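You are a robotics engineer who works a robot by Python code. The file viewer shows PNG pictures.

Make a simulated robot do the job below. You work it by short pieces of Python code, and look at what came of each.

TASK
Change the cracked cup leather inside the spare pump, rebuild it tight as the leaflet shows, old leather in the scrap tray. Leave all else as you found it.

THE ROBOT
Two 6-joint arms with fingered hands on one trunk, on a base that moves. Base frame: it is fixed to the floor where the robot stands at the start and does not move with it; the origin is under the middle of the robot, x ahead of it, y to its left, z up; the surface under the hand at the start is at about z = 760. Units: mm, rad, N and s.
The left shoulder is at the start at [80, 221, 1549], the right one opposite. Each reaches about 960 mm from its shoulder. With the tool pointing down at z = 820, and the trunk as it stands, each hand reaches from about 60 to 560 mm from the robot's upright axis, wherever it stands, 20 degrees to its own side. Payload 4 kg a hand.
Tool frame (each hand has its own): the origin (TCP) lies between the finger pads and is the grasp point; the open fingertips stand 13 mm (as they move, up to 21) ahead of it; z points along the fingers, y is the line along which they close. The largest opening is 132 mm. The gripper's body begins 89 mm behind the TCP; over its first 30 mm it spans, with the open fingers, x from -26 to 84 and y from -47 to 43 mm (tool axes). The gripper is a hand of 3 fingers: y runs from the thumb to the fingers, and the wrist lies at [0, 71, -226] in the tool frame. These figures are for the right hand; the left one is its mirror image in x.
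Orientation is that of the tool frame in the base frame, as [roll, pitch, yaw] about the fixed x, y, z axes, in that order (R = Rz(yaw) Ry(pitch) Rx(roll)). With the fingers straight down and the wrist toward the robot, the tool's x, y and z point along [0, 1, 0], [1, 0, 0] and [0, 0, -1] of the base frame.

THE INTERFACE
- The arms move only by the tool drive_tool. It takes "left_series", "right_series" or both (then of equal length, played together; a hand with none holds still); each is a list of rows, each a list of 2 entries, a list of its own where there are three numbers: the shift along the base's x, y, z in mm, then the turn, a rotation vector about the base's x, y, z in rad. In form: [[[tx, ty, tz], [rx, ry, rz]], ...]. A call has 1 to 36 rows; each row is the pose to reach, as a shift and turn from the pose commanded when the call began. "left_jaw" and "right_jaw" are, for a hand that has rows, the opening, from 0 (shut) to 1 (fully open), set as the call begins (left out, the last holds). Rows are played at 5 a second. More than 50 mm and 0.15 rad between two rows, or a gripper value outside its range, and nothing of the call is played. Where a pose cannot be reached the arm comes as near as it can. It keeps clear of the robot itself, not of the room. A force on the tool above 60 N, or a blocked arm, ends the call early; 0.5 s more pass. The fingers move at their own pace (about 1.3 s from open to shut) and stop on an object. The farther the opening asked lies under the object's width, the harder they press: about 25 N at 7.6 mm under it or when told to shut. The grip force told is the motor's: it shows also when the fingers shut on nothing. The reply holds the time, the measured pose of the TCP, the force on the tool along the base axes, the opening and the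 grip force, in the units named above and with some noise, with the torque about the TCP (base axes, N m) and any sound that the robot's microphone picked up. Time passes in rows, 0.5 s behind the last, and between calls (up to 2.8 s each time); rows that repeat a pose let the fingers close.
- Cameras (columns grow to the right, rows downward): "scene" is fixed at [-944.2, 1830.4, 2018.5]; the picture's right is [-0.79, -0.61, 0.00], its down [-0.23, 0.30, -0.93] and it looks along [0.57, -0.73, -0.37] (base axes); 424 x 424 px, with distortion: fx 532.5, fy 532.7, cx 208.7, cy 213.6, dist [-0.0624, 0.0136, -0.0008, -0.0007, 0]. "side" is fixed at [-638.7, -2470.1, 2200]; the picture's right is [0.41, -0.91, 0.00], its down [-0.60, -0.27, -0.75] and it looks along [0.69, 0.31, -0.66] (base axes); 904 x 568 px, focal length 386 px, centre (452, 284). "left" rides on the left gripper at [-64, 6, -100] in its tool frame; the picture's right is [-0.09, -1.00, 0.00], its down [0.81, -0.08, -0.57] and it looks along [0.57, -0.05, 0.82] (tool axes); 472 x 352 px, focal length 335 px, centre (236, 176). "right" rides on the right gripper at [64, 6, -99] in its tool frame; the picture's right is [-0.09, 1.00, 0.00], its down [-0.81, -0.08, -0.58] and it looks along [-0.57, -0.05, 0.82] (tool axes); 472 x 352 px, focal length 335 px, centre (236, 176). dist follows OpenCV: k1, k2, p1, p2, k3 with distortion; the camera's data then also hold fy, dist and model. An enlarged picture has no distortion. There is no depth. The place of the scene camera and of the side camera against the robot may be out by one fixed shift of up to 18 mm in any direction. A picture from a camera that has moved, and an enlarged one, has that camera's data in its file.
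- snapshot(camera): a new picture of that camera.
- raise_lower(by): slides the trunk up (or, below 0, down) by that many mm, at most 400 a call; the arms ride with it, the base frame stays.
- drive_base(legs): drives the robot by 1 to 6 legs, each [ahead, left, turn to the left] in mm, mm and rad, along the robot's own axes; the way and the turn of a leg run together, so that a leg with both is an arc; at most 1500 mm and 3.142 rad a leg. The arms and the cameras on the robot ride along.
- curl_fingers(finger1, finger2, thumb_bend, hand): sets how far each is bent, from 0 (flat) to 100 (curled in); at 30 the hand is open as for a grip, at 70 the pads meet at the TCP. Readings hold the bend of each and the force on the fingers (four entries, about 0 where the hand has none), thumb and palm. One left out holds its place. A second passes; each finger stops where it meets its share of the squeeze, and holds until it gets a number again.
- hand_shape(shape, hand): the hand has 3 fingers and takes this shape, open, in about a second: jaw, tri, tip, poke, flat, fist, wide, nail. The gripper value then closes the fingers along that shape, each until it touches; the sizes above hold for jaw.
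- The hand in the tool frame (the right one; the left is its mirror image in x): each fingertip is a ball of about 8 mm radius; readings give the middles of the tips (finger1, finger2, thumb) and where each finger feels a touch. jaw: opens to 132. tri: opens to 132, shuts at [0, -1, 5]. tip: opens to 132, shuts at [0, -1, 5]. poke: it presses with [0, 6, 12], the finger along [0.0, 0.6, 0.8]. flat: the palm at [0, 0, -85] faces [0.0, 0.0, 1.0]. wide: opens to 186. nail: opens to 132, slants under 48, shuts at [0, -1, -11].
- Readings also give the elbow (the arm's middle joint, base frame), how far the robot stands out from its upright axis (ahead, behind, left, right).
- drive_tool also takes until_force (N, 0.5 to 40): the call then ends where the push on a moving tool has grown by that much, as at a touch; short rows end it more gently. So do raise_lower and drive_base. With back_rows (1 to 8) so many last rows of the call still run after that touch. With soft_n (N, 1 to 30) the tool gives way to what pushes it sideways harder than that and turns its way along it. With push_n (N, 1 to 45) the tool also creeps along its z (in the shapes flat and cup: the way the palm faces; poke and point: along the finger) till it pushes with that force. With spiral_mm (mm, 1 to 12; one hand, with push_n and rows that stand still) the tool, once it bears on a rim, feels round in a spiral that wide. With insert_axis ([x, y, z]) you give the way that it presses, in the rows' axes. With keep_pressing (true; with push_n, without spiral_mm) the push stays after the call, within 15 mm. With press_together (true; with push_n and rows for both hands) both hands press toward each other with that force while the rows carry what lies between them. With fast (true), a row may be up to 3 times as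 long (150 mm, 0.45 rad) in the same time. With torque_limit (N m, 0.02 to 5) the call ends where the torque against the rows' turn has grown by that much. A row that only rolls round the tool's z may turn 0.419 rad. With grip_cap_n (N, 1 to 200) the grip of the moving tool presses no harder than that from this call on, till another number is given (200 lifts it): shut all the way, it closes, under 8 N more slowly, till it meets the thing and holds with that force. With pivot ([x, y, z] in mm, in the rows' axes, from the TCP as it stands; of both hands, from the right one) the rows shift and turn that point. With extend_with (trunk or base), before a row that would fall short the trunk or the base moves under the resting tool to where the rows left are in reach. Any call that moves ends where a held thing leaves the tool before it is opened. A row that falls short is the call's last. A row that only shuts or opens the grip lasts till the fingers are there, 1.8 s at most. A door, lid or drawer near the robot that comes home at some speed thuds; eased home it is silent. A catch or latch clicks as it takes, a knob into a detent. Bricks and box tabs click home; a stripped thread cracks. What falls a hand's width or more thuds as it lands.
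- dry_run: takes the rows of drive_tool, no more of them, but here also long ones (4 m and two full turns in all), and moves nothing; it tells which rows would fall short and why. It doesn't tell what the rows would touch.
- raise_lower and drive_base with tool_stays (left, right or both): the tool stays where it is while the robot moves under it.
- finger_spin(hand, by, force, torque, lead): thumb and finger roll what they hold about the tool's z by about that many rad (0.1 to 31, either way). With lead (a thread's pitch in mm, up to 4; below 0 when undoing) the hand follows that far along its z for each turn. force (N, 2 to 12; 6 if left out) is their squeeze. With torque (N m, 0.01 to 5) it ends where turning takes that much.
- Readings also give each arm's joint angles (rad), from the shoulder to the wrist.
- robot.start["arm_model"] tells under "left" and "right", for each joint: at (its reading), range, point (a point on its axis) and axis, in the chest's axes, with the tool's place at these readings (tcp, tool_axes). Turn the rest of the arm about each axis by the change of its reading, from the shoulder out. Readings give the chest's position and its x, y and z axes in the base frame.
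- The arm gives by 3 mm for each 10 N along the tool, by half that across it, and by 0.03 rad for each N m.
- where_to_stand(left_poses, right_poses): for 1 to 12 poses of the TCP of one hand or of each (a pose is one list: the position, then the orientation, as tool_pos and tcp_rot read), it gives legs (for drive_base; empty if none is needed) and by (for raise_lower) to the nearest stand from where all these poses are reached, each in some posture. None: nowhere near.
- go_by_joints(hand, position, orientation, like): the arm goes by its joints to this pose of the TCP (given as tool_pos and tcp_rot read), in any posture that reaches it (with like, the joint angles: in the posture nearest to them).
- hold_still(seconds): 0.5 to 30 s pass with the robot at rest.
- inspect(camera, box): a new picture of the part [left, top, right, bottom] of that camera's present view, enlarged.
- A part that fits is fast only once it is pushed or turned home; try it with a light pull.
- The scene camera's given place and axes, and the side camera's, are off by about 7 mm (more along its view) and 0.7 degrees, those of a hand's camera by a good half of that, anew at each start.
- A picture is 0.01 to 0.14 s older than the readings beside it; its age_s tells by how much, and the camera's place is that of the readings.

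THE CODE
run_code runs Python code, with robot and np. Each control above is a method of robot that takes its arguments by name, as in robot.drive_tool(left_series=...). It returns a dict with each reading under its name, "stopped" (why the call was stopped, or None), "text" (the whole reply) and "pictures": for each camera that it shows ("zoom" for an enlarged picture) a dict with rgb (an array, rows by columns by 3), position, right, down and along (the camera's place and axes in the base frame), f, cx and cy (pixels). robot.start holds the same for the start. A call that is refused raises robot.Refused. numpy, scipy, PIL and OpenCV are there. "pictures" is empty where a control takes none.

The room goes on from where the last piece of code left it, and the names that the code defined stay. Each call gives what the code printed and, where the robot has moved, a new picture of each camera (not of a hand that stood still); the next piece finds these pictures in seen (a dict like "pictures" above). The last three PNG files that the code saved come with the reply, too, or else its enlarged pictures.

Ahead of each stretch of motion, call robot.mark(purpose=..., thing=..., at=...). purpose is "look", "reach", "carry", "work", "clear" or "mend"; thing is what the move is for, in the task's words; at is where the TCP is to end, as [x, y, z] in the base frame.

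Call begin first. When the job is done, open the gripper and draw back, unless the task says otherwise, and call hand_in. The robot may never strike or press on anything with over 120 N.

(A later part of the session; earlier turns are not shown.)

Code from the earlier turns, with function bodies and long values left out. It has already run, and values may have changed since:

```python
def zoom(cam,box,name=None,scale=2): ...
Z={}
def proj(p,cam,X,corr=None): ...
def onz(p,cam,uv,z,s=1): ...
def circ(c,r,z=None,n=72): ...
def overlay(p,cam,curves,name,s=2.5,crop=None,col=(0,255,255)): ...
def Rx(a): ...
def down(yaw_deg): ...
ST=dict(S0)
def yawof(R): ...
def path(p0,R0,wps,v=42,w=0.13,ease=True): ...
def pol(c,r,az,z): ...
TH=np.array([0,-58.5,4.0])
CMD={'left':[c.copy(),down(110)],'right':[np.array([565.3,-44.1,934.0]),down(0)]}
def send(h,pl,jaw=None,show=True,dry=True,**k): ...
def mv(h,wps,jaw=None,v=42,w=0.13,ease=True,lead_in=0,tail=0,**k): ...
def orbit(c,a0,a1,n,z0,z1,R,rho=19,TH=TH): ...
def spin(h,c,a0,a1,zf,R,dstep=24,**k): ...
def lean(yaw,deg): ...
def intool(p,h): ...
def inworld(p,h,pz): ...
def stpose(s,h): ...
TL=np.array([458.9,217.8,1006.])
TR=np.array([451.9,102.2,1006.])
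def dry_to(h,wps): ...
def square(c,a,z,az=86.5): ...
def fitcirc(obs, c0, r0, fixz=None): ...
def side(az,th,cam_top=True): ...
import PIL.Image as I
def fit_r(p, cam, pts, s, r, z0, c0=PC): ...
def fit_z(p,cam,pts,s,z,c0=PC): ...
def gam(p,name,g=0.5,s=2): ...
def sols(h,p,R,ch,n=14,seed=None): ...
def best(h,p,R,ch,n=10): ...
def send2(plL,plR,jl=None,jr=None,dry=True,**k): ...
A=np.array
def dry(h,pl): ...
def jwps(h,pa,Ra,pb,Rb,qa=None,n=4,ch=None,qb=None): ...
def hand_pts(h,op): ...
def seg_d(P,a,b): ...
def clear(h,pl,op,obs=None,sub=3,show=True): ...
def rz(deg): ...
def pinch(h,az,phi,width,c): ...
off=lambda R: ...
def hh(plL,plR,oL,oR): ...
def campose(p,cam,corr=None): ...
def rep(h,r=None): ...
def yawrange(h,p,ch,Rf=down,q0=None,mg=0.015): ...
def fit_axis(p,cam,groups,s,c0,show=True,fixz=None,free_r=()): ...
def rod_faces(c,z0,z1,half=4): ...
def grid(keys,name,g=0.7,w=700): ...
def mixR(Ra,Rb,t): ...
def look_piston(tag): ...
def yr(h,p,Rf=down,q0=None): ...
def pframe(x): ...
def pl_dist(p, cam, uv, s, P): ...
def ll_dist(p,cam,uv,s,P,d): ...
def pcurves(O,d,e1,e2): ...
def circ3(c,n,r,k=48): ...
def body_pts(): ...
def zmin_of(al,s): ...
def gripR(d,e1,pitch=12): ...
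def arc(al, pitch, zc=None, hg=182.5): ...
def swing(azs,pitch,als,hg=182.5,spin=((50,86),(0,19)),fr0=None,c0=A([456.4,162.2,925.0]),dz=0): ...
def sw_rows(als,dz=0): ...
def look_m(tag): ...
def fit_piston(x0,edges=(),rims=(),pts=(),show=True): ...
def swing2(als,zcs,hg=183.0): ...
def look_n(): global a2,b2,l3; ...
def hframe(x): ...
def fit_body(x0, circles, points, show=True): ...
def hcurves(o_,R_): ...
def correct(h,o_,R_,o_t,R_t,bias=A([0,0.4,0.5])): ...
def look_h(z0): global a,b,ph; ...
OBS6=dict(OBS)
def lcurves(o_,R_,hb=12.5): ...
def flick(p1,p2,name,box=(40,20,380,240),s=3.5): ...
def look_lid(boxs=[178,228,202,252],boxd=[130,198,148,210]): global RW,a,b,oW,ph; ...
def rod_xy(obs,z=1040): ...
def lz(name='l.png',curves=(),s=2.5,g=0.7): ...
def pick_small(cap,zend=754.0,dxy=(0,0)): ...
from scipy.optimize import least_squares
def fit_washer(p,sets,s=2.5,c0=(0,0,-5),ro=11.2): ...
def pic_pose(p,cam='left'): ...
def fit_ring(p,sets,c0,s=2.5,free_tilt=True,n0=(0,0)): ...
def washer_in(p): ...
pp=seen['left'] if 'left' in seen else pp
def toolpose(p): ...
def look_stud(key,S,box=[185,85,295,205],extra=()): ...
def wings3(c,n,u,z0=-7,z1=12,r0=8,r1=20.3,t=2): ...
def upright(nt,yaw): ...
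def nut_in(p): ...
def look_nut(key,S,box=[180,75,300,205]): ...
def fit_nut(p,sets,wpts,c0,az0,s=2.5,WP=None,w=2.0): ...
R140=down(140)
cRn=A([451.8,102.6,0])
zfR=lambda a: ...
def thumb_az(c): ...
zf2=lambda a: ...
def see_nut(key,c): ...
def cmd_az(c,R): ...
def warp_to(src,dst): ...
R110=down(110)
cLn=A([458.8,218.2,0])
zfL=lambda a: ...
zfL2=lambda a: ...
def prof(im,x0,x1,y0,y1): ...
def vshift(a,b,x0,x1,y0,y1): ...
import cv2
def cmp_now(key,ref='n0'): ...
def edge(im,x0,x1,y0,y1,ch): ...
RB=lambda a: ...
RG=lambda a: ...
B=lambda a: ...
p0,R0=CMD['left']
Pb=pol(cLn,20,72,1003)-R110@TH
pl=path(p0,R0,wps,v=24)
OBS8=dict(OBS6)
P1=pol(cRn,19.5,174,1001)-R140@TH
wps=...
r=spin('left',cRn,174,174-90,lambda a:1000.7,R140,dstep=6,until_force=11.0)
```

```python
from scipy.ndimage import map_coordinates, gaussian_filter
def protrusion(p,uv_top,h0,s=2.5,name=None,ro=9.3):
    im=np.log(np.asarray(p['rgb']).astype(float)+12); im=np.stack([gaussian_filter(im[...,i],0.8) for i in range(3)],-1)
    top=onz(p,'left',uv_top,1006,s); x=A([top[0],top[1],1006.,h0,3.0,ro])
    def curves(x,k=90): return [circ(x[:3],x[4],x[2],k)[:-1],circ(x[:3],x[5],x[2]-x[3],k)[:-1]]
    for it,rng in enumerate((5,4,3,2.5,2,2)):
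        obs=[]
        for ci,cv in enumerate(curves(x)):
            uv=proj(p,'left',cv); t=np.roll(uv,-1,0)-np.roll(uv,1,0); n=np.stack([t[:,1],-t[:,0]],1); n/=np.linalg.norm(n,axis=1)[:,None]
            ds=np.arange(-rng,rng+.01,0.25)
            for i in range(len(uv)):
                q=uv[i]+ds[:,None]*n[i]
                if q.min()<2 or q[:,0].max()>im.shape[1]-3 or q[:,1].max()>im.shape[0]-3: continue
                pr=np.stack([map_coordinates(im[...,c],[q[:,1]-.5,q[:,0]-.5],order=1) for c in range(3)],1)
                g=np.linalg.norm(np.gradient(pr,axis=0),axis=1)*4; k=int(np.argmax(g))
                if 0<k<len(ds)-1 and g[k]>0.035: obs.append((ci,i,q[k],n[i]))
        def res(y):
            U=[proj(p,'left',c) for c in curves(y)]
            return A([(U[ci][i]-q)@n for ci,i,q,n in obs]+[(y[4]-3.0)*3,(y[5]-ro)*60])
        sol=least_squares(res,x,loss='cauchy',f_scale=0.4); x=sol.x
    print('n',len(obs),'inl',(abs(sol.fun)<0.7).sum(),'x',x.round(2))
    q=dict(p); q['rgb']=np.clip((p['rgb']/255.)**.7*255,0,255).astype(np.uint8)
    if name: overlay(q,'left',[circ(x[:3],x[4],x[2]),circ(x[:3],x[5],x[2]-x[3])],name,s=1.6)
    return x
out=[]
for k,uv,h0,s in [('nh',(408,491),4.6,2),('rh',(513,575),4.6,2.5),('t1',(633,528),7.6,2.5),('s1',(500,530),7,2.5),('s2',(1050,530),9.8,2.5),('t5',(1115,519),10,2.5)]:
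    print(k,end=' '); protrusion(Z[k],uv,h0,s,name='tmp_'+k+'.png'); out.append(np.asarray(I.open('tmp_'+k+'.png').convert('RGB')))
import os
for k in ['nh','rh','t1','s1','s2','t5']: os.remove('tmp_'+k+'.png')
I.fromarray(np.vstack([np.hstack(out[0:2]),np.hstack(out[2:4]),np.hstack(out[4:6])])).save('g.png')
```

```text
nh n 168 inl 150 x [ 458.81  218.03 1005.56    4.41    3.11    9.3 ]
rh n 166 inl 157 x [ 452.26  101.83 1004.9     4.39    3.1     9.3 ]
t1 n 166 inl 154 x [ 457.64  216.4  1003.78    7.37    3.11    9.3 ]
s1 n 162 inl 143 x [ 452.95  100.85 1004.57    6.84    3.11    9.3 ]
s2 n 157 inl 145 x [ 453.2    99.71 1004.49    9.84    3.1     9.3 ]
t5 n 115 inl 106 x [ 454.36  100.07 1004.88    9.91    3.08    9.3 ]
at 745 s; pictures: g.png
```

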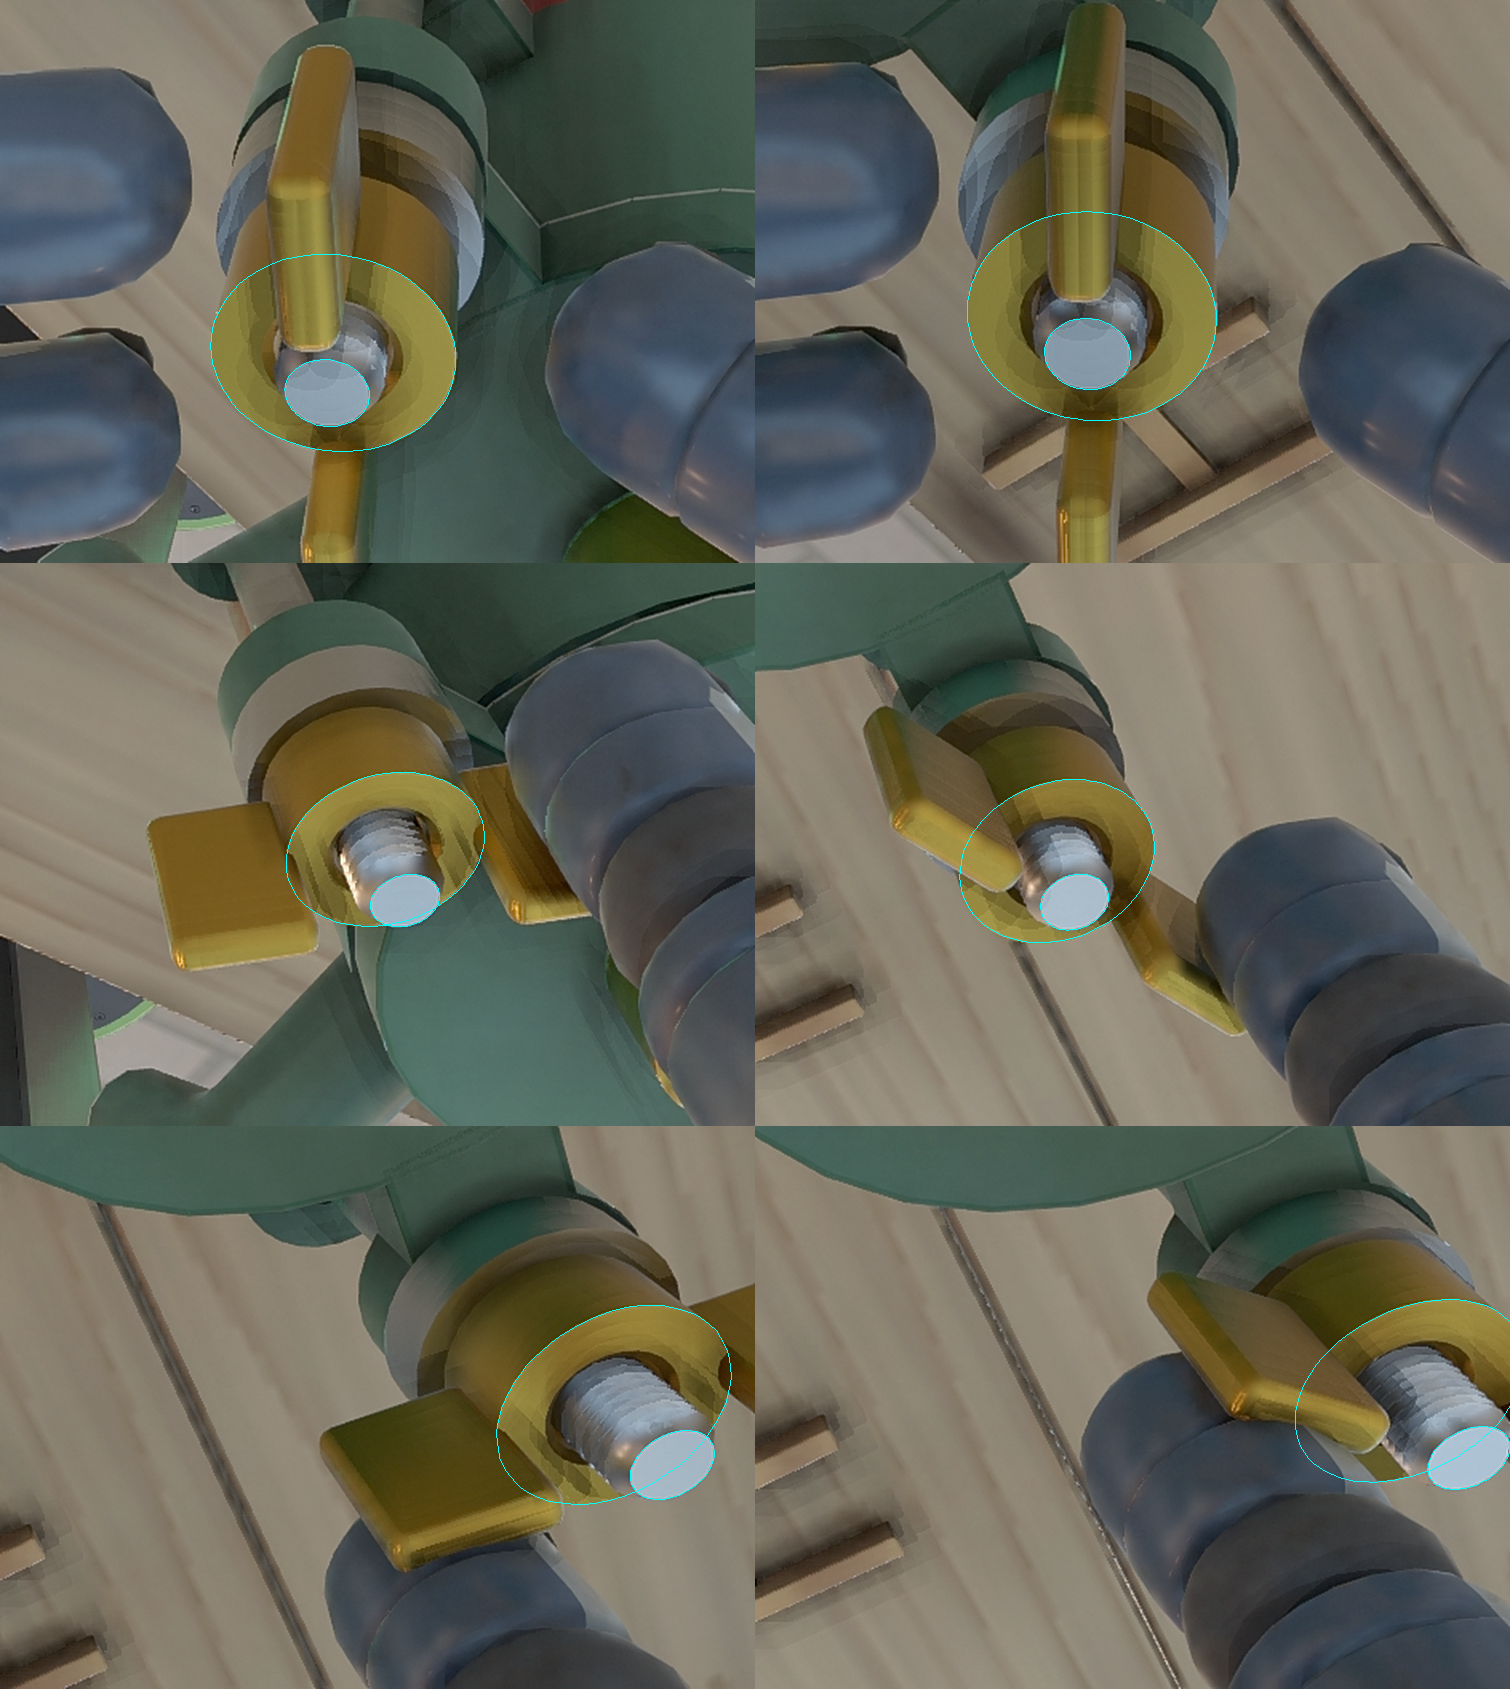

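```python
for k in ['l1','l1a','l1b','l1c','lk0','lk1','lk2','lk3','lk6','lk7','lk2full','ln14','ln15','ln1']:
    pp=Z[k]; print(k,toolpose(pp)[0],round(pp['f']),pp['rgb'].shape,proj(pp,'left',A([TR[0],TR[1],1006])).round(),proj(pp,'left',A([TL[0],TL[1],1006])).round())
pp=Z['ln14']; I.fromarray(pp['rgb']).crop((360,30,450,150)).resize((900,1200),I.LANCZOS).save('a.png')
```

```text
l1 [ 454.69  160.57 1123.55] 335 (352, 472, 3) [299. 118.] [167. -11.]
l1a [ 454.69  160.57 1123.55] 841 (352, 472, 3) [686. 146.] [ 355. -179.]
l1b [ 454.69  160.57 1123.55] 1309 (352, 472, 3) [-81.  31.] [-596. -474.]
l1c [ 454.69  160.57 1123.55] 841 (352, 472, 3) [259. 296.] [-73. -28.]
lk0 [ 453.45  160.45 1067.79] 335 (352, 472, 3) [314. 159.] [145.   2.]
lk1 [ 455.32  159.68 1074.74] 785 (352, 472, 3) [378. 236.] [  40. -166.]
lk2 [ 455.17  159.79 1068.63] 785 (352, 472, 3) [448. 191.] [-28. -58.]
lk3 [ 457.54  159.08 1068.98] 785 (352, 472, 3) [269. 286.] [ 148. -239.]
lk6 [ 455.13  161.34 1105.6 ] 335 (352, 472, 3) [256. 153.] [215. -41.]
lk7 [350.15 430.56 790.03] 335 (352, 472, 3) [1105. 1445.] [2692. 3389.]
Traceback (most recent call last):
  File "code284", line 2, in <module>
    pp=Z[k]; print(k,toolpose(pp)[0],round(pp['f']),pp['rgb'].shape,proj(pp,'left',A([TR[0],TR[1],1006])).round(),proj(pp,'left',A([TL[0],TL[1],1006])).round())
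                     ~~~~~~~~^^^^
  File "code238", line 3, in toolpose
    Rt=camR(p)@CT[1].T; return A(p['position'])-Rt@CT[0],Rt
       ~~~~^^^
  File "code5", line 7, in camR
    M=np.array([p['right'],p['down'],p['along']],float).T
                ~^^^^^^^^^
TypeError: 'NoneType' object is not subscriptable
at 745 s; pictures: none, as the robot has not moved
```

```python
ims=[]
for k in ['lk1','lk2','lk3']:
    ims.append(np.clip((Z[k]['rgb']/255.)**.7*255,0,255).astype(np.uint8))
ims.append(np.asarray(I.fromarray(Z['ln14']['rgb']).crop((354,40,472,128)).resize((472,352),I.LANCZOS)))
I.fromarray(np.vstack([np.hstack(ims[:2]),np.hstack(ims[2:])])).resize((1416,1056),I.LANCZOS).save('g.png')
for h0 in (9.3,9.8,10.3): protrusion(Z['ln14'],(613*472/700,(1191-1044)*472/700),h0,s=1)
```

```text
n 140 inl 107 x [ 455.56  100.04 1002.23    9.05    3.62    9.3 ]
n 140 inl 108 x [ 455.56  100.03 1002.24    9.07    3.59    9.3 ]
n 157 inl 132 x [ 455.55  100.05 1003.07    9.88    3.14    9.3 ]
at 745 s; pictures: g.png
```

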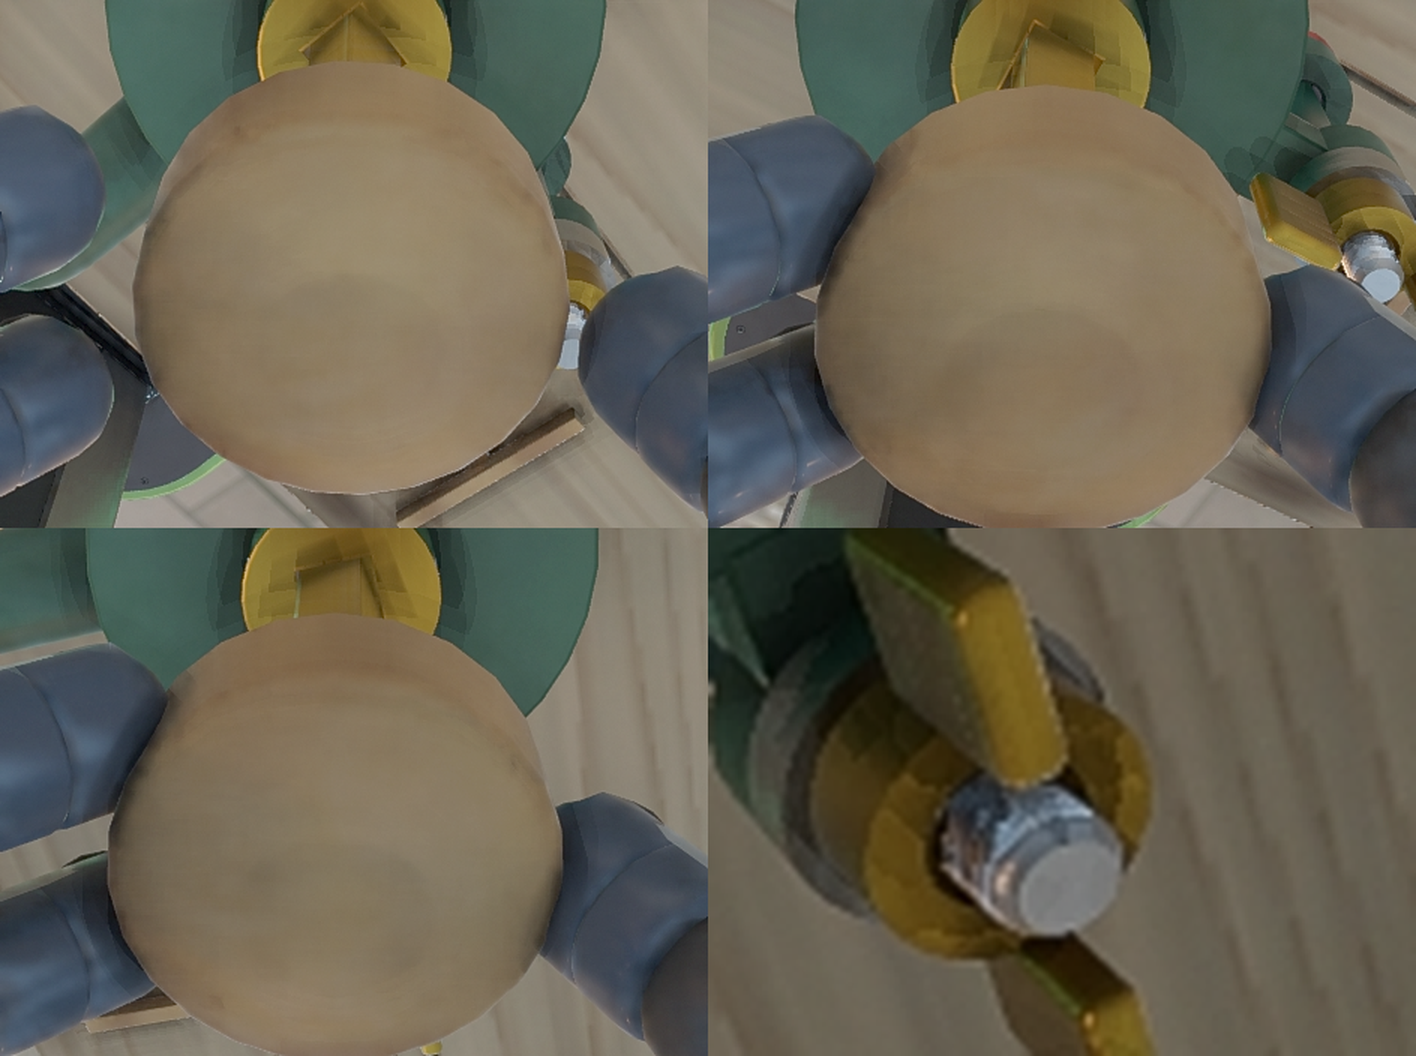

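```python
for k,uv,s in [('lk2',((1382-708)/1.5,284/1.5),1)]:
    for h0 in (9.6,10.1): protrusion(Z[k],uv,h0,s=s)
cur=Z['u2']
def meas(k,show=False):
    o=warp_to(Z[k],cur); c=np.asarray(cur['rgb'])
    g=lambda im: cv2.GaussianBlur(np.log(im.astype(np.float32).mean(2)+10),(0,0),1.0)
    m=np.zeros(c.shape[:2],np.uint8); m[318:400,12:75]=1; m[200:260,352:395]=1; m[280:330,12:18]=1; m[225:280,296:345]=1
    m&=cv2.erode((o.sum(2)>0).astype(np.uint8),np.ones((7,7)))
    try:
        Wm=np.eye(2,3,dtype=np.float32); cc,Wm=cv2.findTransformECC(g(c),g(o),Wm,cv2.MOTION_TRANSLATION,(3,100,1e-5),m,1)
        o=cv2.warpAffine(o,Wm,c.shape[:2][::-1],flags=cv2.INTER_CUBIC|cv2.WARP_INVERSE_MAP)
    except Exception as e: cc=0; Wm=np.zeros((2,3))
    v=[edge(o,*b,ch) for b,ch in[((50,62,300,318),RG),((311,316,182,198),RG),((170,190,220,232),RG),((49,57,176,190),B)]]
    print(k,round(Z[k]['f']),'cc',round(cc,2),Wm[:,2],'earL,earR,bush,studL',v); return o
keys=[k for k in Z if isinstance(Z[k],dict) and Z[k].get('position') is not None and abs(Z[k]['position'][0]+944.2)<1 and Z[k]['f']>4000]
def covers(k):
    uv=proj(Z[k],'scene',A([[459,218,970],[452,102,970],[455,160,980]])); return uv.min()>3 and uv.max()<420
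keys=[k for k in keys if covers(k)]; print(keys)
for k in keys:
    if k[0] in 'nkstu': meas(k)
```

```text
n 123 inl 107 x [ 450.42  100.03 1001.54    9.73    3.12    9.3 ]
n 123 inl 107 x [ 450.44  100.06 1001.6     9.73    3.12    9.3 ]
['k0', 'k1', 'k2', 'n0', 'n2', 'n3', 'n4', 'n5', 'n6', 'n7', 'n9', 'n15', 'n16', 'sl3', 'sl6', 'bore', 'sp4b', 'sp7', 'sh2', 'sh3', 'sh4', 'sq1', 'sq4', 'spi1', 'spi2', 'spi3', 'm1s', 'm7s', 'm8s', 'hd_h1s', 's0s', 's1s', 's2s', 's3s', 't1s', 't2s', 'u1', 't3s', 'u2', 't4s', 't5s']
k0 5632 cc 0.99 [0.18 1.03] earL,earR,bush,studL [np.float64(310.07), np.float64(189.69), np.float64(226.76), np.float64(180.93)]
k1 5632 cc 0.99 [ 0.08 -0.25] earL,earR,bush,studL [np.float64(311.53), np.float64(191.09), np.float64(227.91), np.float64(182.18)]
k2 5632 cc 0.98 [0.15 0.56] earL,earR,bush,studL [np.float64(310.73), np.float64(190.3), np.float64(226.21), np.float64(181.36)]
n0 6259 cc 0.99 [-0.2   0.02] earL,earR,bush,studL [np.float64(310.11), np.float64(189.6), np.float64(226.71), np.float64(181.61)]
n2 5632 cc 0.99 [0.11 0.35] earL,earR,bush,studL [np.float64(310.81), np.float64(190.15), np.float64(226.96), np.float64(181.2)]
n3 5632 cc 0.99 [0.12 0.28] earL,earR,bush,studL [np.float64(310.29), np.float64(189.86), np.float64(226.98), np.float64(181.28)]
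n4 5632 cc 0.99 [0.11 0.26] earL,earR,bush,studL [np.float64(310.35), np.float64(190.02), np.float64(226.99), np.float64(181.34)]
n5 5632 cc 0.99 [0.13 0.28] earL,earR,bush,studL [np.float64(310.25), np.float64(190.03), np.float64(226.77), np.float64(181.46)]
n6 5632 cc 0.45 [2.39 4.16] earL,earR,bush,studL [np.float64(306.25), np.float64(185.99), np.float64(222.88), np.float64(177.04)]
n7 5632 cc 0.99 [0.14 0.25] earL,earR,bush,studL [np.float64(310.36), np.float64(190.01), np.float64(225.66), np.float64(176.59)]
n9 5632 cc 0.99 [1.11 0.84] earL,earR,bush,studL [np.float64(310.16), np.float64(190.0), np.float64(225.71), np.float64(188.49)]
n15 5644 cc 0.83 [0.11 0.85] earL,earR,bush,studL [np.float64(309.32), np.float64(188.35), np.float64(224.74), np.float64(180.12)]
n16 5644 cc 0.85 [0.67 0.31] earL,earR,bush,studL [np.float64(309.66), np.float64(188.69), np.float64(225.64), np.float64(180.69)]
sl3 4511 cc 0.95 [0.42 0.19] earL,earR,bush,studL [np.float64(316.49), np.float64(196.1), np.float64(222.12), np.float64(180.86)]
sl6 4100 cc 0.97 [-0.14  0.08] earL,earR,bush,studL [np.float64(314.91), np.float64(196.82), np.float64(229.9), np.float64(180.98)]
sp4b 6259 cc 0.62 [ 1.57 14.21] earL,earR,bush,studL [np.float64(313.66), np.float64(184.14), np.float64(224.91), np.float64(185.23)]
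sp7 5119 cc 0.98 [0.02 0.27] earL,earR,bush,studL [np.float64(306.45), np.float64(195.75), np.float64(222.18), np.float64(181.48)]
sh2 5119 cc 0.84 [0.64 1.  ] earL,earR,bush,studL [np.float64(300.94), np.float64(192.55), np.float64(225.55), np.float64(180.92)]
sh3 5119 cc 0.94 [ -0.84 -33.84] earL,earR,bush,studL [np.float64(311.22), np.float64(182.64), np.float64(228.35), np.float64(182.79)]
sh4 5119 cc 0 [0. 0.] earL,earR,bush,studL [np.float64(314.47), np.float64(185.94), np.float64(228.88), np.float64(182.61)]
sq1 5119 cc 0.2 [24.55 53.84] earL,earR,bush,studL [np.float64(309.06), np.float64(182.47), np.float64(225.41), np.float64(187.03)]
sq4 7515 cc 0.46 [21.88 72.19] earL,earR,bush,studL [np.float64(311.18), np.float64(189.99), np.float64(222.69), np.float64(179.7)]
spi1 7515 cc 0.46 [21.84 71.26] earL,earR,bush,studL [np.float64(316.35), np.float64(186.19), np.float64(222.18), np.float64(187.87)]
spi2 7515 cc 0.46 [21.78 71.97] earL,earR,bush,studL [np.float64(310.6), np.float64(193.59), np.float64(221.4), np.float64(187.54)]
code277:18: RuntimeWarning: invalid value encountered in scalar divide
  pr=ch(im[y0:y1,x0:x1].astype(float)).mean(1); d=np.abs(np.gradient(pr)); k=int(np.argmax(d)); lo,hi=max(k-3,0),min(k+4,len(d)); return round(y0+(np.arange(lo,hi)*d[lo:hi]**2).sum()/(d[lo:hi]**2).sum(),2)
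spi3 7515 cc 0.2 [  50.55 -138.17] earL,earR,bush,studL [np.float64(314.44), np.float64(193.49), np.float64(227.64), np.float64(nan)]
s0s 7515 cc 0.26 [-38.02  23.81] earL,earR,bush,studL [np.float64(nan), np.float64(191.76), np.float64(229.41), np.float64(nan)]
s1s 7515 cc 0 [0. 0.] earL,earR,bush,studL [np.float64(311.48), np.float64(183.58), np.float64(228.25), np.float64(182.73)]
s2s 7044 cc 0.8 [0.35 4.18] earL,earR,bush,studL [np.float64(304.34), np.float64(185.39), np.float64(221.66), np.float64(176.9)]
s3s 7044 cc 0.57 [ 1.42 13.  ] earL,earR,bush,studL [np.float64(309.78), np.float64(182.61), np.float64(220.23), np.float64(177.21)]
t1s 7044 cc 1.0 [-0.07 -1.65] earL,earR,bush,studL [np.float64(305.0), np.float64(191.36), np.float64(224.68), np.float64(182.88)]
t2s 7044 cc 1.0 [-0.14 -0.99] earL,earR,bush,studL [np.float64(309.61), np.float64(190.33), np.float64(226.89), np.float64(182.68)]
u1 7515 cc 1.0 [-0.02 -0.04] earL,earR,bush,studL [np.float64(309.58), np.float64(190.19), np.float64(226.37), np.float64(183.16)]
t3s 7044 cc 1.0 [-0.2  -0.94] earL,earR,bush,studL [np.float64(309.6), np.float64(190.27), np.float64(227.01), np.float64(182.35)]
u2 7515 cc 1.0 [0. 0.] earL,earR,bush,studL [np.float64(309.88), np.float64(190.18), np.float64(226.59), np.float64(182.52)]
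t4s 7044 cc 1.0 [-0.2  -0.94] earL,earR,bush,studL [np.float64(309.66), np.float64(190.41), np.float64(227.21), np.float64(182.37)]
t5s 7044 cc 0.6 [ 1.46 12.03] earL,earR,bush,studL [np.float64(300.28), np.float64(184.4), np.float64(220.33), np.float64(178.32)]
at 745 s; pictures: none, as the robot has not moved
```

```python
s_=700/472
out=[]
for k,uv,s in [('ln22',((1053-700),1398-1044),s_),('w1i',(447,668),2),('w2f',(449,657),2)]:
    print(k,end=' '); protrusion(Z[k],uv,19.6,s,name='tmp.png',ro=11.2); out.append(np.asarray(I.open('tmp.png').convert('RGB')))
for k in ['ln26','ln27','ln28','ln29','ln23']: print(k,toolpose(Z[k])[0],round(Z[k]['f']))
print('ln29',end=' '); protrusion(Z['ln29'],(336,415),19.6,s_,name='tmp.png',ro=11.2); out.append(np.asarray(I.open('tmp.png').convert('RGB')))
os.remove('tmp.png')
I.fromarray(np.vstack([np.hstack(out[0:2]),np.hstack(out[2:4])])).save('g.png')
grid(['ln27','ln28','lid_s','lid_h'],'h.png')
```

```text
ln22 n 177 inl 166 x [ 460.03  216.88 1007.76   20.14    3.05   11.2 ]
w1i n 144 inl 121 x [ 458.88  216.59 1006.67   19.41    3.05   11.2 ]
w2f n 85 inl 73 x [ 451.85  101.84 1006.18   20.02    3.12   11.2 ]
ln26 [436.82 435.79 760.22] 589
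ln27 [435.92 435.27 759.47] 589
ln28 [454.93 100.26 977.11] 589
ln29 [452.66 101.31 976.58] 589
ln23 [460.56 217.04 978.27] 589
ln29 n 138 inl 109 x [ 449.19   99.87 1003.94   20.46    3.23   11.2 ]
at 745 s; pictures: g.png, h.png
```

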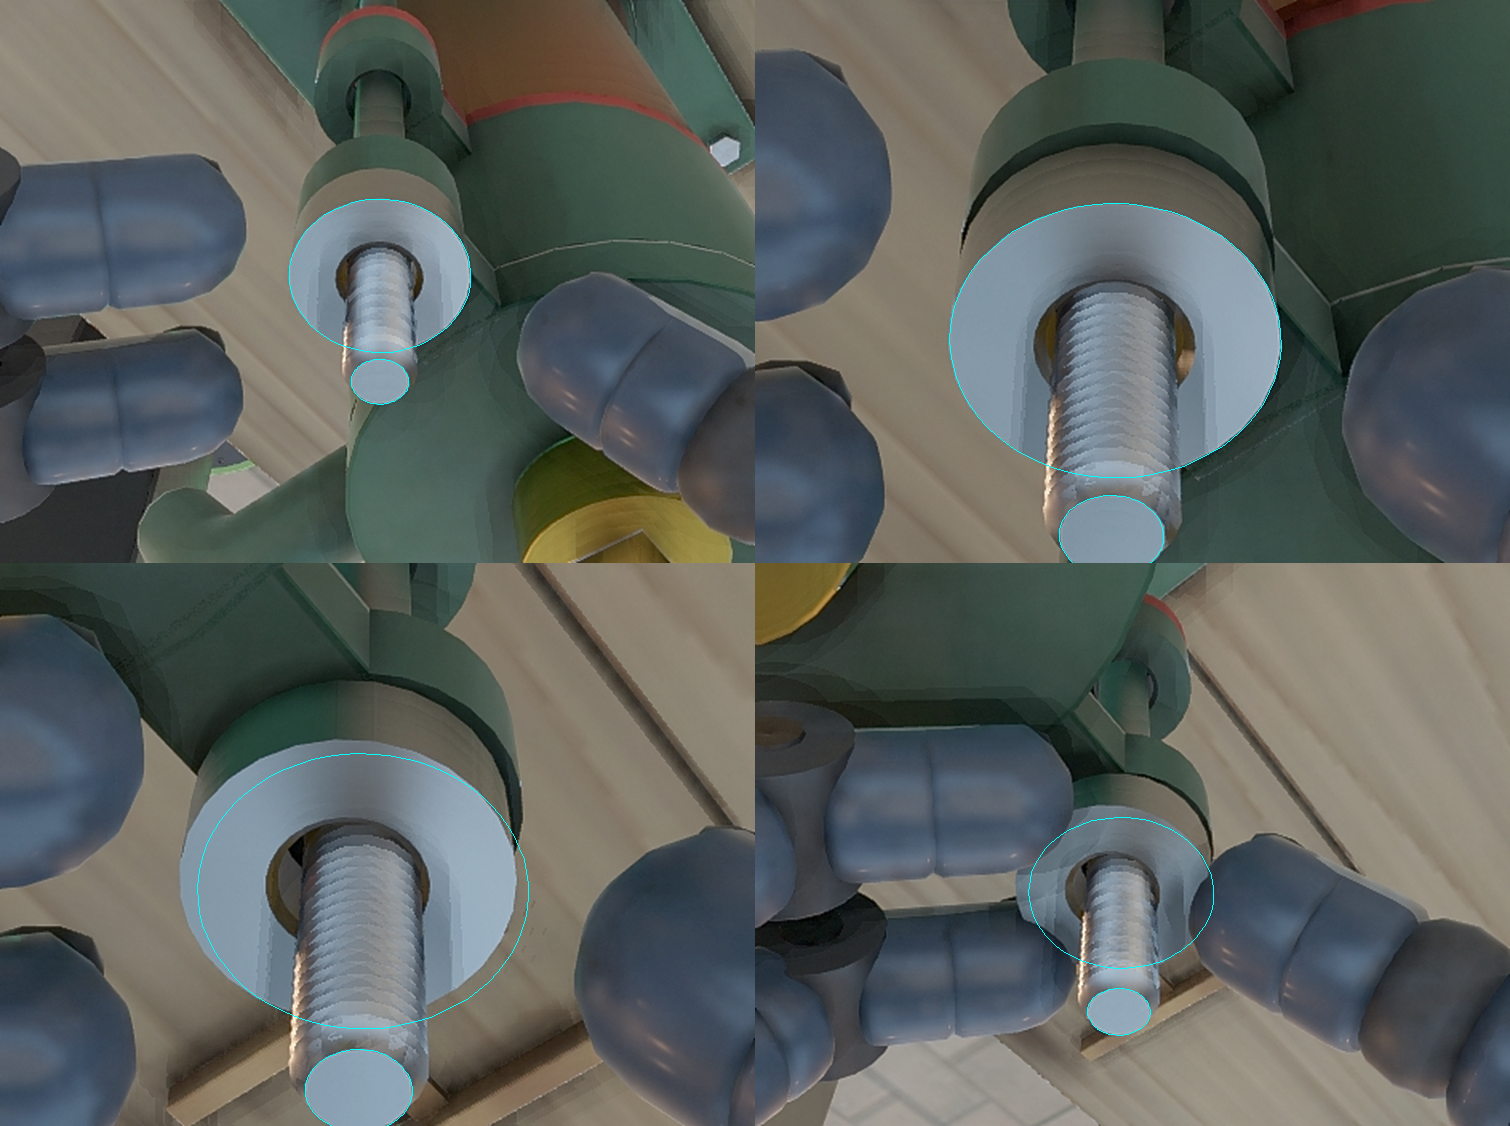

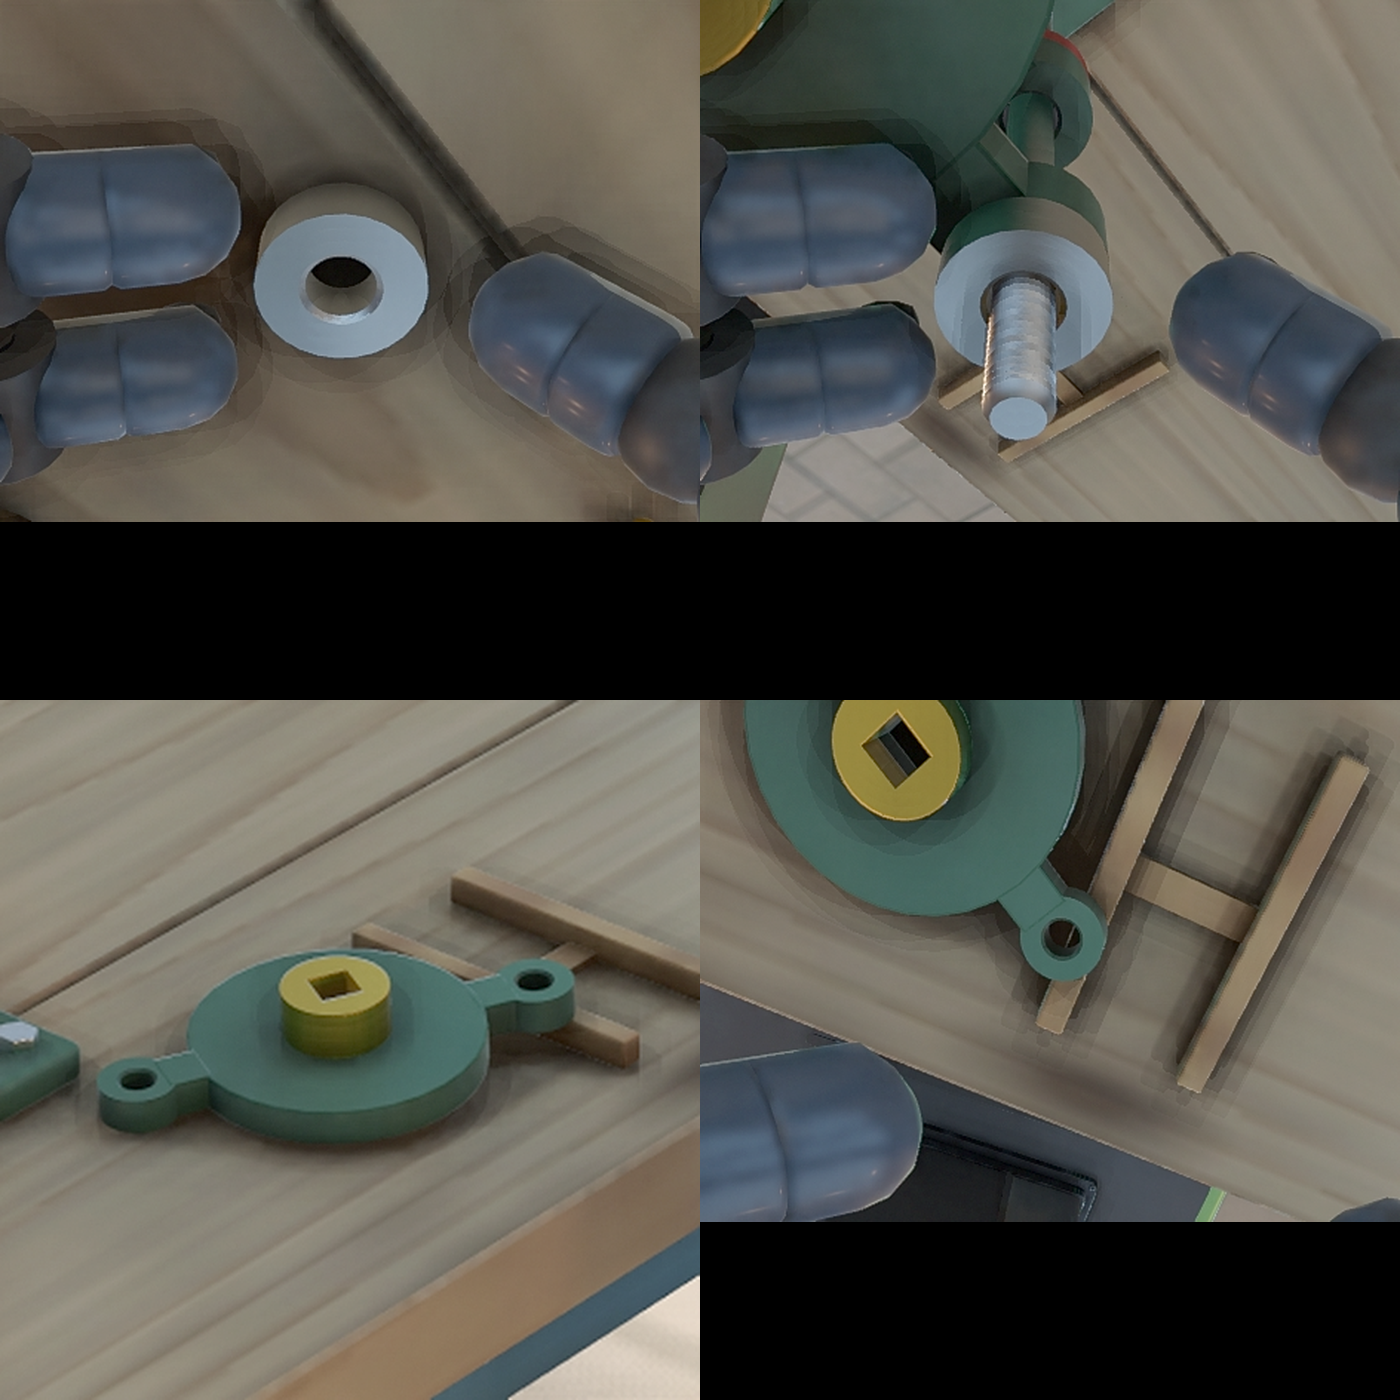

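```python
def prot2(p,cam,S,h0,ro=9.0,ri=3.0,sig=0.9,ret=False):
    im=np.log(np.asarray(p['rgb']).astype(float)+12); im=np.stack([gaussian_filter(im[...,i],sig) for i in range(3)],-1)
    o,Rc=campose(p,cam); d=A([S[0],S[1],1006.])-o; d/=np.linalg.norm(d); e1=np.cross(d,[0,0,1.]); e1/=np.linalg.norm(e1); e2=np.cross(e1,d)
    def curves(x,k=120):
        c=A([S[0],S[1],1006.])+e1*x[0]+e2*x[1]; return [circ(c,ri,c[2],k//2)[:-1],circ(c,ro,c[2]-x[2],k)[:-1]]
    G=np.sqrt(sum(np.gradient(im[...,i],axis=a)**2 for i in range(3) for a in(0,1)))
    gx=np.stack([np.gradient(im[...,i],axis=1) for i in range(3)],-1); gy=np.stack([np.gradient(im[...,i],axis=0) for i in range(3)],-1)
    def score(cv,cap):
        uv=proj(p,cam,cv); t=np.roll(uv,-1,0)-np.roll(uv,1,0); n=np.stack([t[:,1],-t[:,0]],1); n/=np.linalg.norm(n,axis=1)[:,None]
        g=np.stack([map_coordinates(gx[...,i],[uv[:,1]-.5,uv[:,0]-.5],order=3,prefilter=False)*n[:,0]+map_coordinates(gy[...,i],[uv[:,1]-.5,uv[:,0]-.5],order=3,prefilter=False)*n[:,1] for i in range(3)],1)
        return np.sqrt(np.linalg.norm(g,axis=1)).mean()
    from scipy.optimize import minimize
    best=max(((score(curves([a,b,h0])[0],0)+score(curves([a,b,h0])[1],0),a,b) for a in np.arange(-2,2.1,.4) for b in np.arange(-2.4,2.5,.4)))
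    sol=minimize(lambda x:-sum(score(c,0) for c in curves(x)),[best[1],best[2],h0],method='Nelder-Mead',options=dict(initial_simplex=A([best[1],best[2],h0])+np.vstack([np.zeros(3),np.eye(3)*.3]),xatol=.01,fatol=1e-6))
    return (sol.x,curves(sol.x)) if ret else sol.x
Z['u3']=zoom('scene',[176,240,206,270])
for nm,S_ in(('L',(458.55,219.15)),('R',(451.7,102.6))):
    for k in ['k0','k1','k2','n0','n2','n3','s2s','t1s','t2s','u1','t3s','u2','t4s','t5s','u3']:
        print(nm,k,prot2(Z[k],'scene',S_,9.5 if not(nm=='L' and k in('s2s','t1s')) else (4.3 if k=='s2s' else 7.1)).round(2))
```

```text
L k0 [0.05 0.8  9.71]
L k1 [0.05 0.8  9.69]
L k2 [0.07 0.81 9.72]
L n0 [-0.07  1.04  9.53]
L n2 [0.11 0.85 9.04]
L n3 [0.14 0.86 8.17]
L s2s [0.05 0.99 4.07]
L t1s [-0.03  1.13  7.36]
L t2s [-0.04  1.03  9.4 ]
L u1 [-0.01  0.79  9.35]
L t3s [0.   0.98 9.35]
L u2 [0.05 0.76 9.31]
L t4s [-0.07  0.98  9.35]
L t5s [-0.02  1.01  9.51]
L u3 [-0.01  0.79  9.42]
R k0 [ 0.13 -0.03  9.26]
R k1 [ 0.14 -0.03  9.28]
R k2 [ 0.11 -0.03  9.25]
R n0 [-0.24  0.09  9.18]
R n2 [0.22 0.02 9.37]
R n3 [0.21 0.02 9.36]
R s2s [-0.03  0.11  9.56]
R t1s [-0.04  0.16  9.6 ]
R t2s [-0.04  0.17  9.59]
R u1 [0.21 0.09 9.66]
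R t3s [-0.04  0.17  9.6 ]
R u2 [0.21 0.1  9.67]
R t4s [-0.04  0.16  9.57]
R t5s [-0.18  0.19  9.61]
R u3 [0.08 0.11 9.64]
at 745 s; pictures: 1956_zoom.png
```

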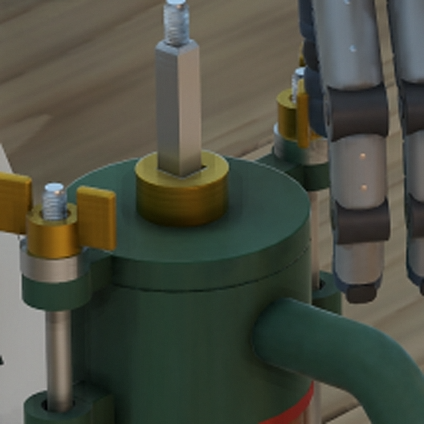

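```python
robot.mark(purpose='work',thing='right wing nut',at=[419,126,1005])
a=cmd_az(cRn,R140)
pl=orbit(cRn,a,270,7,1000.7,1001,R140,rho=19.5)+orbit(cRn,270,326,7,1001,1001,R140,rho=19)
r=send('left',pl+[pl[-1]],dry=False); print(r['stopped'],thumb_az(cRn),cmd_az(cRn,R140),r.get('heard')); rep('left')
p=see_nut('v1',cRn)
```

```text
t=748.9 p=[ 420.7  125.8 1005.5] cmd=[ 422.74  129.58 1005.  ] yaw=138.6 dR=[ 0.52  0.43 -1.38] F=[-5.2, -3.5, -1.9] Fm=None T=[0.02, 0.07, -0.34] w=101.9 ff=[0.1, 0.0, 0.0, 0.1, 6.2, 0.0]  
None (np.float64(-48.6), np.float64(22.8), np.float64(1000.9)) -33.999999999999986 None
{'bend': [40.0, 40.0, 39.0], 'finger forces': [0.1, 0.0, 0.0, 0.1, 6.2, 0.0], 'fingertips': [[-11.4, 58.6, 5.0], [12.7, 58.2, 4.7], [-0.3, -61.3, 3.9]], 'touch': [None, None, [-7.0, -58.7, 1.1]], 'gripper_force': 0.1}
at 749 s; pictures: scene, left, side, l.png, s.png
```

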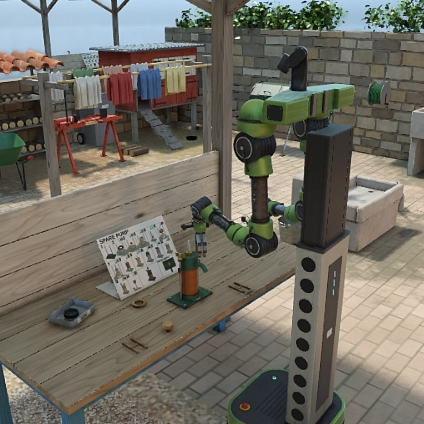

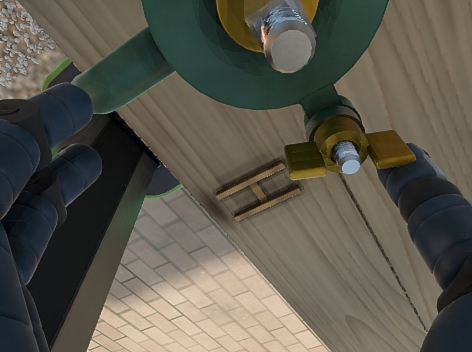

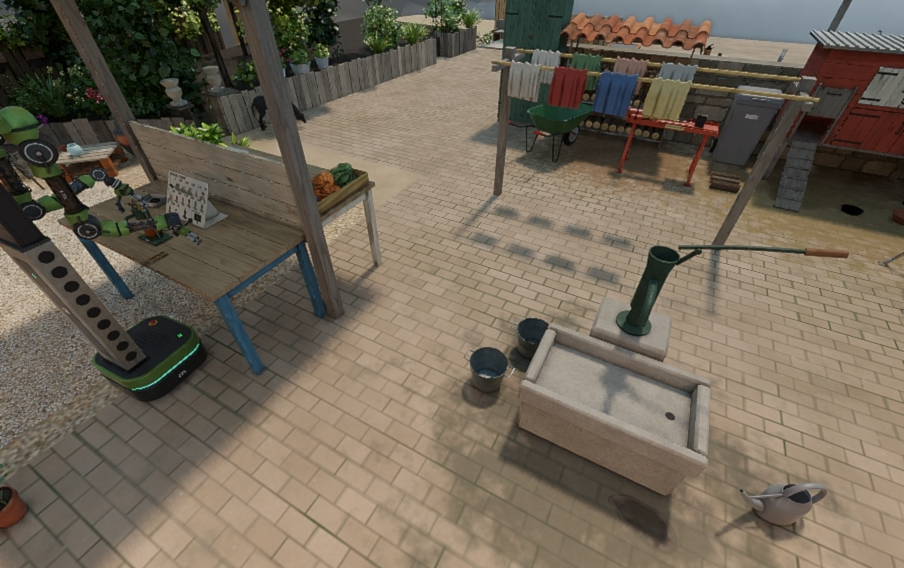

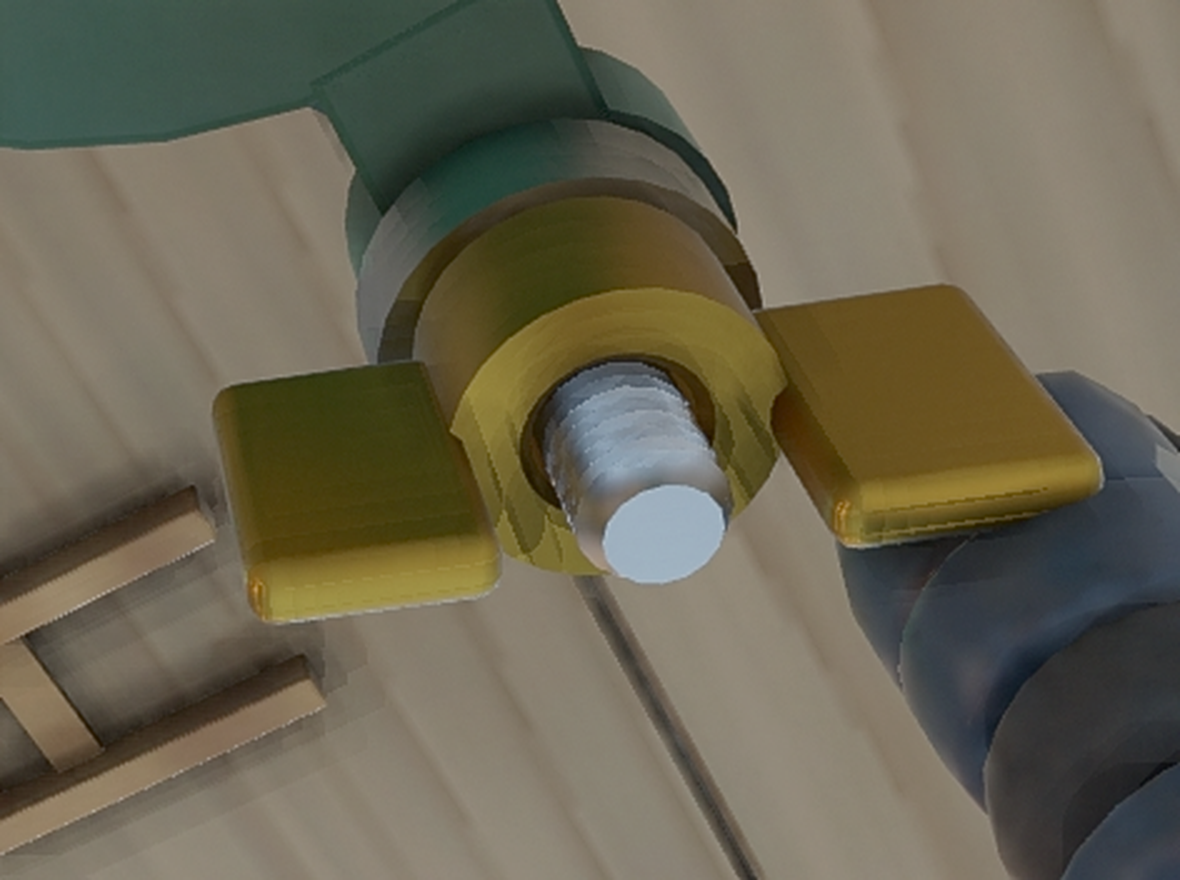

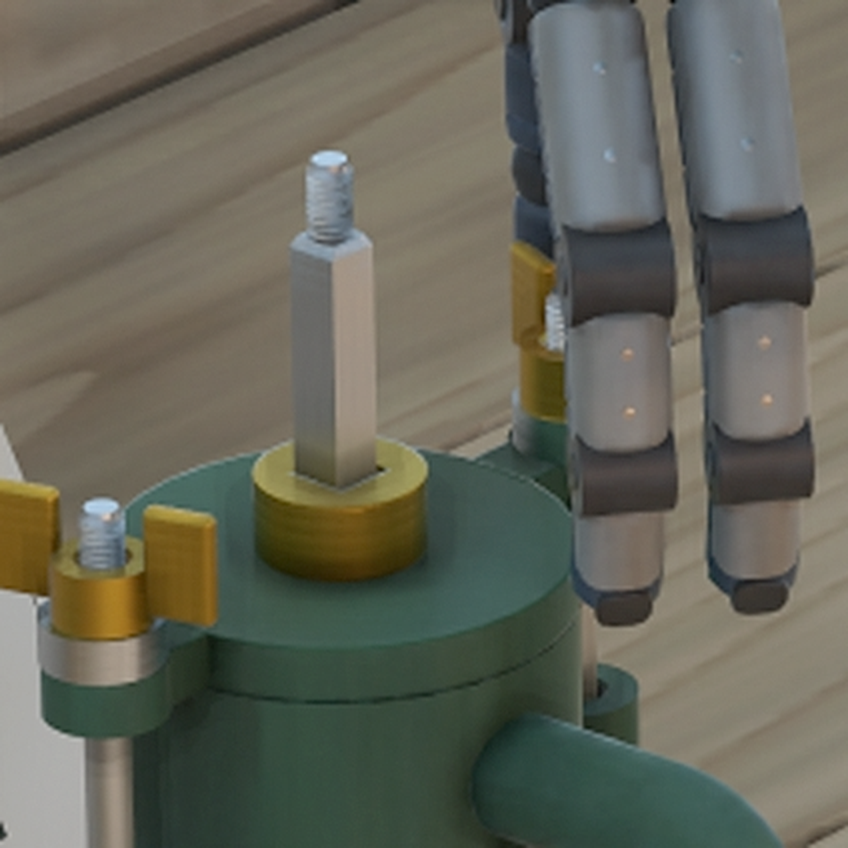

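```python
pl=orbit(cRn,-34,-22,2,1001,1001,R140,rho=19)
r=send('left',pl+[pl[-1]],dry=False); print(thumb_az(cRn)); Z['v2']=zoom('left',[280,90,420,220])
robot.mark(purpose='reach',thing='left wing nut',at=[448,290,1005])
p0,R0=CMD['left']
Pb=pol(cRn,20.5,-56,1002)-R140@TH
P1=pol(cLn,19.5,66,1000.7)-R110@TH
wps=[(Pb,R140),(Pb+A([-3,2,30]),R140),((388,160,1040),down(137)),((391,222,1041),down(123)),((420,270,1040),down(113)),(P1+A([-2,0,26]),R110),(P1,R110)]
pl=path(p0,R0,wps,v=24); print(len(pl),dry('left',pl))
OBS8=dict(OBS6)
for nm,c_,az,z in(('L',cLn,15,1006.5),('R',cRn,168,1006.5)):
    for sg,s_ in((0,'a'),(180,'b')):
        OBS8['w'+nm+s_]=(pol(c_,9,az+sg,z),pol(c_,19,az+sg,z),2.5)
res=clear('left',pl[1:],100,OBS8)
for a,b in pl: print(a,(a+b@TH))
gam(Z['v2'],'l.png',0.7,1.5)
```

```text
t=749.8 p=[ 424.5  130.2 1004.9] cmd=[ 424.6   133.09 1005.  ] yaw=138.7 dR=[ 0.52  0.43 -1.26] F=[-3.7, -5.8, 0.3] Fm=None T=[0.03, 0.01, -0.34] w=101.4 ff=[0.0, 0.0, 0.0, 0.1, 5.5, 0.0]  
(np.float64(-34.5), np.float64(21.6), np.float64(1000.1))
14 ok
{'TL': (5.8, 12), 'TR': (6.9, 0), 'rod': (12.7, 6), 'spout': (41.6, 0), 'spout2': (42.9, 0), 'head': (49.7, 12), 'wLa': (2.1, 12), 'wLb': (13.9, 12), 'wRa': (14.2, 2), 'wRb': (3.3, 0)} zmin 988.7
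[ 421.84  128.24 1005.16] [ 466.65   90.64 1001.16]
[ 417.08  123.56 1016.35] [ 461.89   85.96 1012.35]
[ 413.68  126.58 1036.86] [ 458.25   88.7  1032.86]
[ 397.64  141.87 1039.1 ] [ 441.29  102.92 1035.1 ]
[ 388.    161.38 1040.04] [ 430.54  121.22 1036.04]
[ 388.5   183.68 1040.6 ] [ 427.27  139.86 1036.6 ]
[ 389.69  205.95 1040.92] [ 424.64  159.04 1036.92]
[ 392.15  228.09 1040.99] [ 423.    178.39 1036.99]
[ 402.13  247.93 1040.74] [ 429.51  196.23 1036.74]
[ 416.    265.38 1040.21] [ 439.91  211.99 1036.21]
[ 431.56  281.11 1037.9 ] [ 453.26  226.78 1033.9 ]
[ 445.48  290.99 1026.96] [ 465.49  236.01 1022.96]
[ 446.66  290.99 1010.28] [ 466.67  236.01 1006.28]
[ 446.72  290.99 1004.7 ] [ 466.73  236.01 1000.7 ]
at 750 s; pictures: scene, left, side, l.png
```

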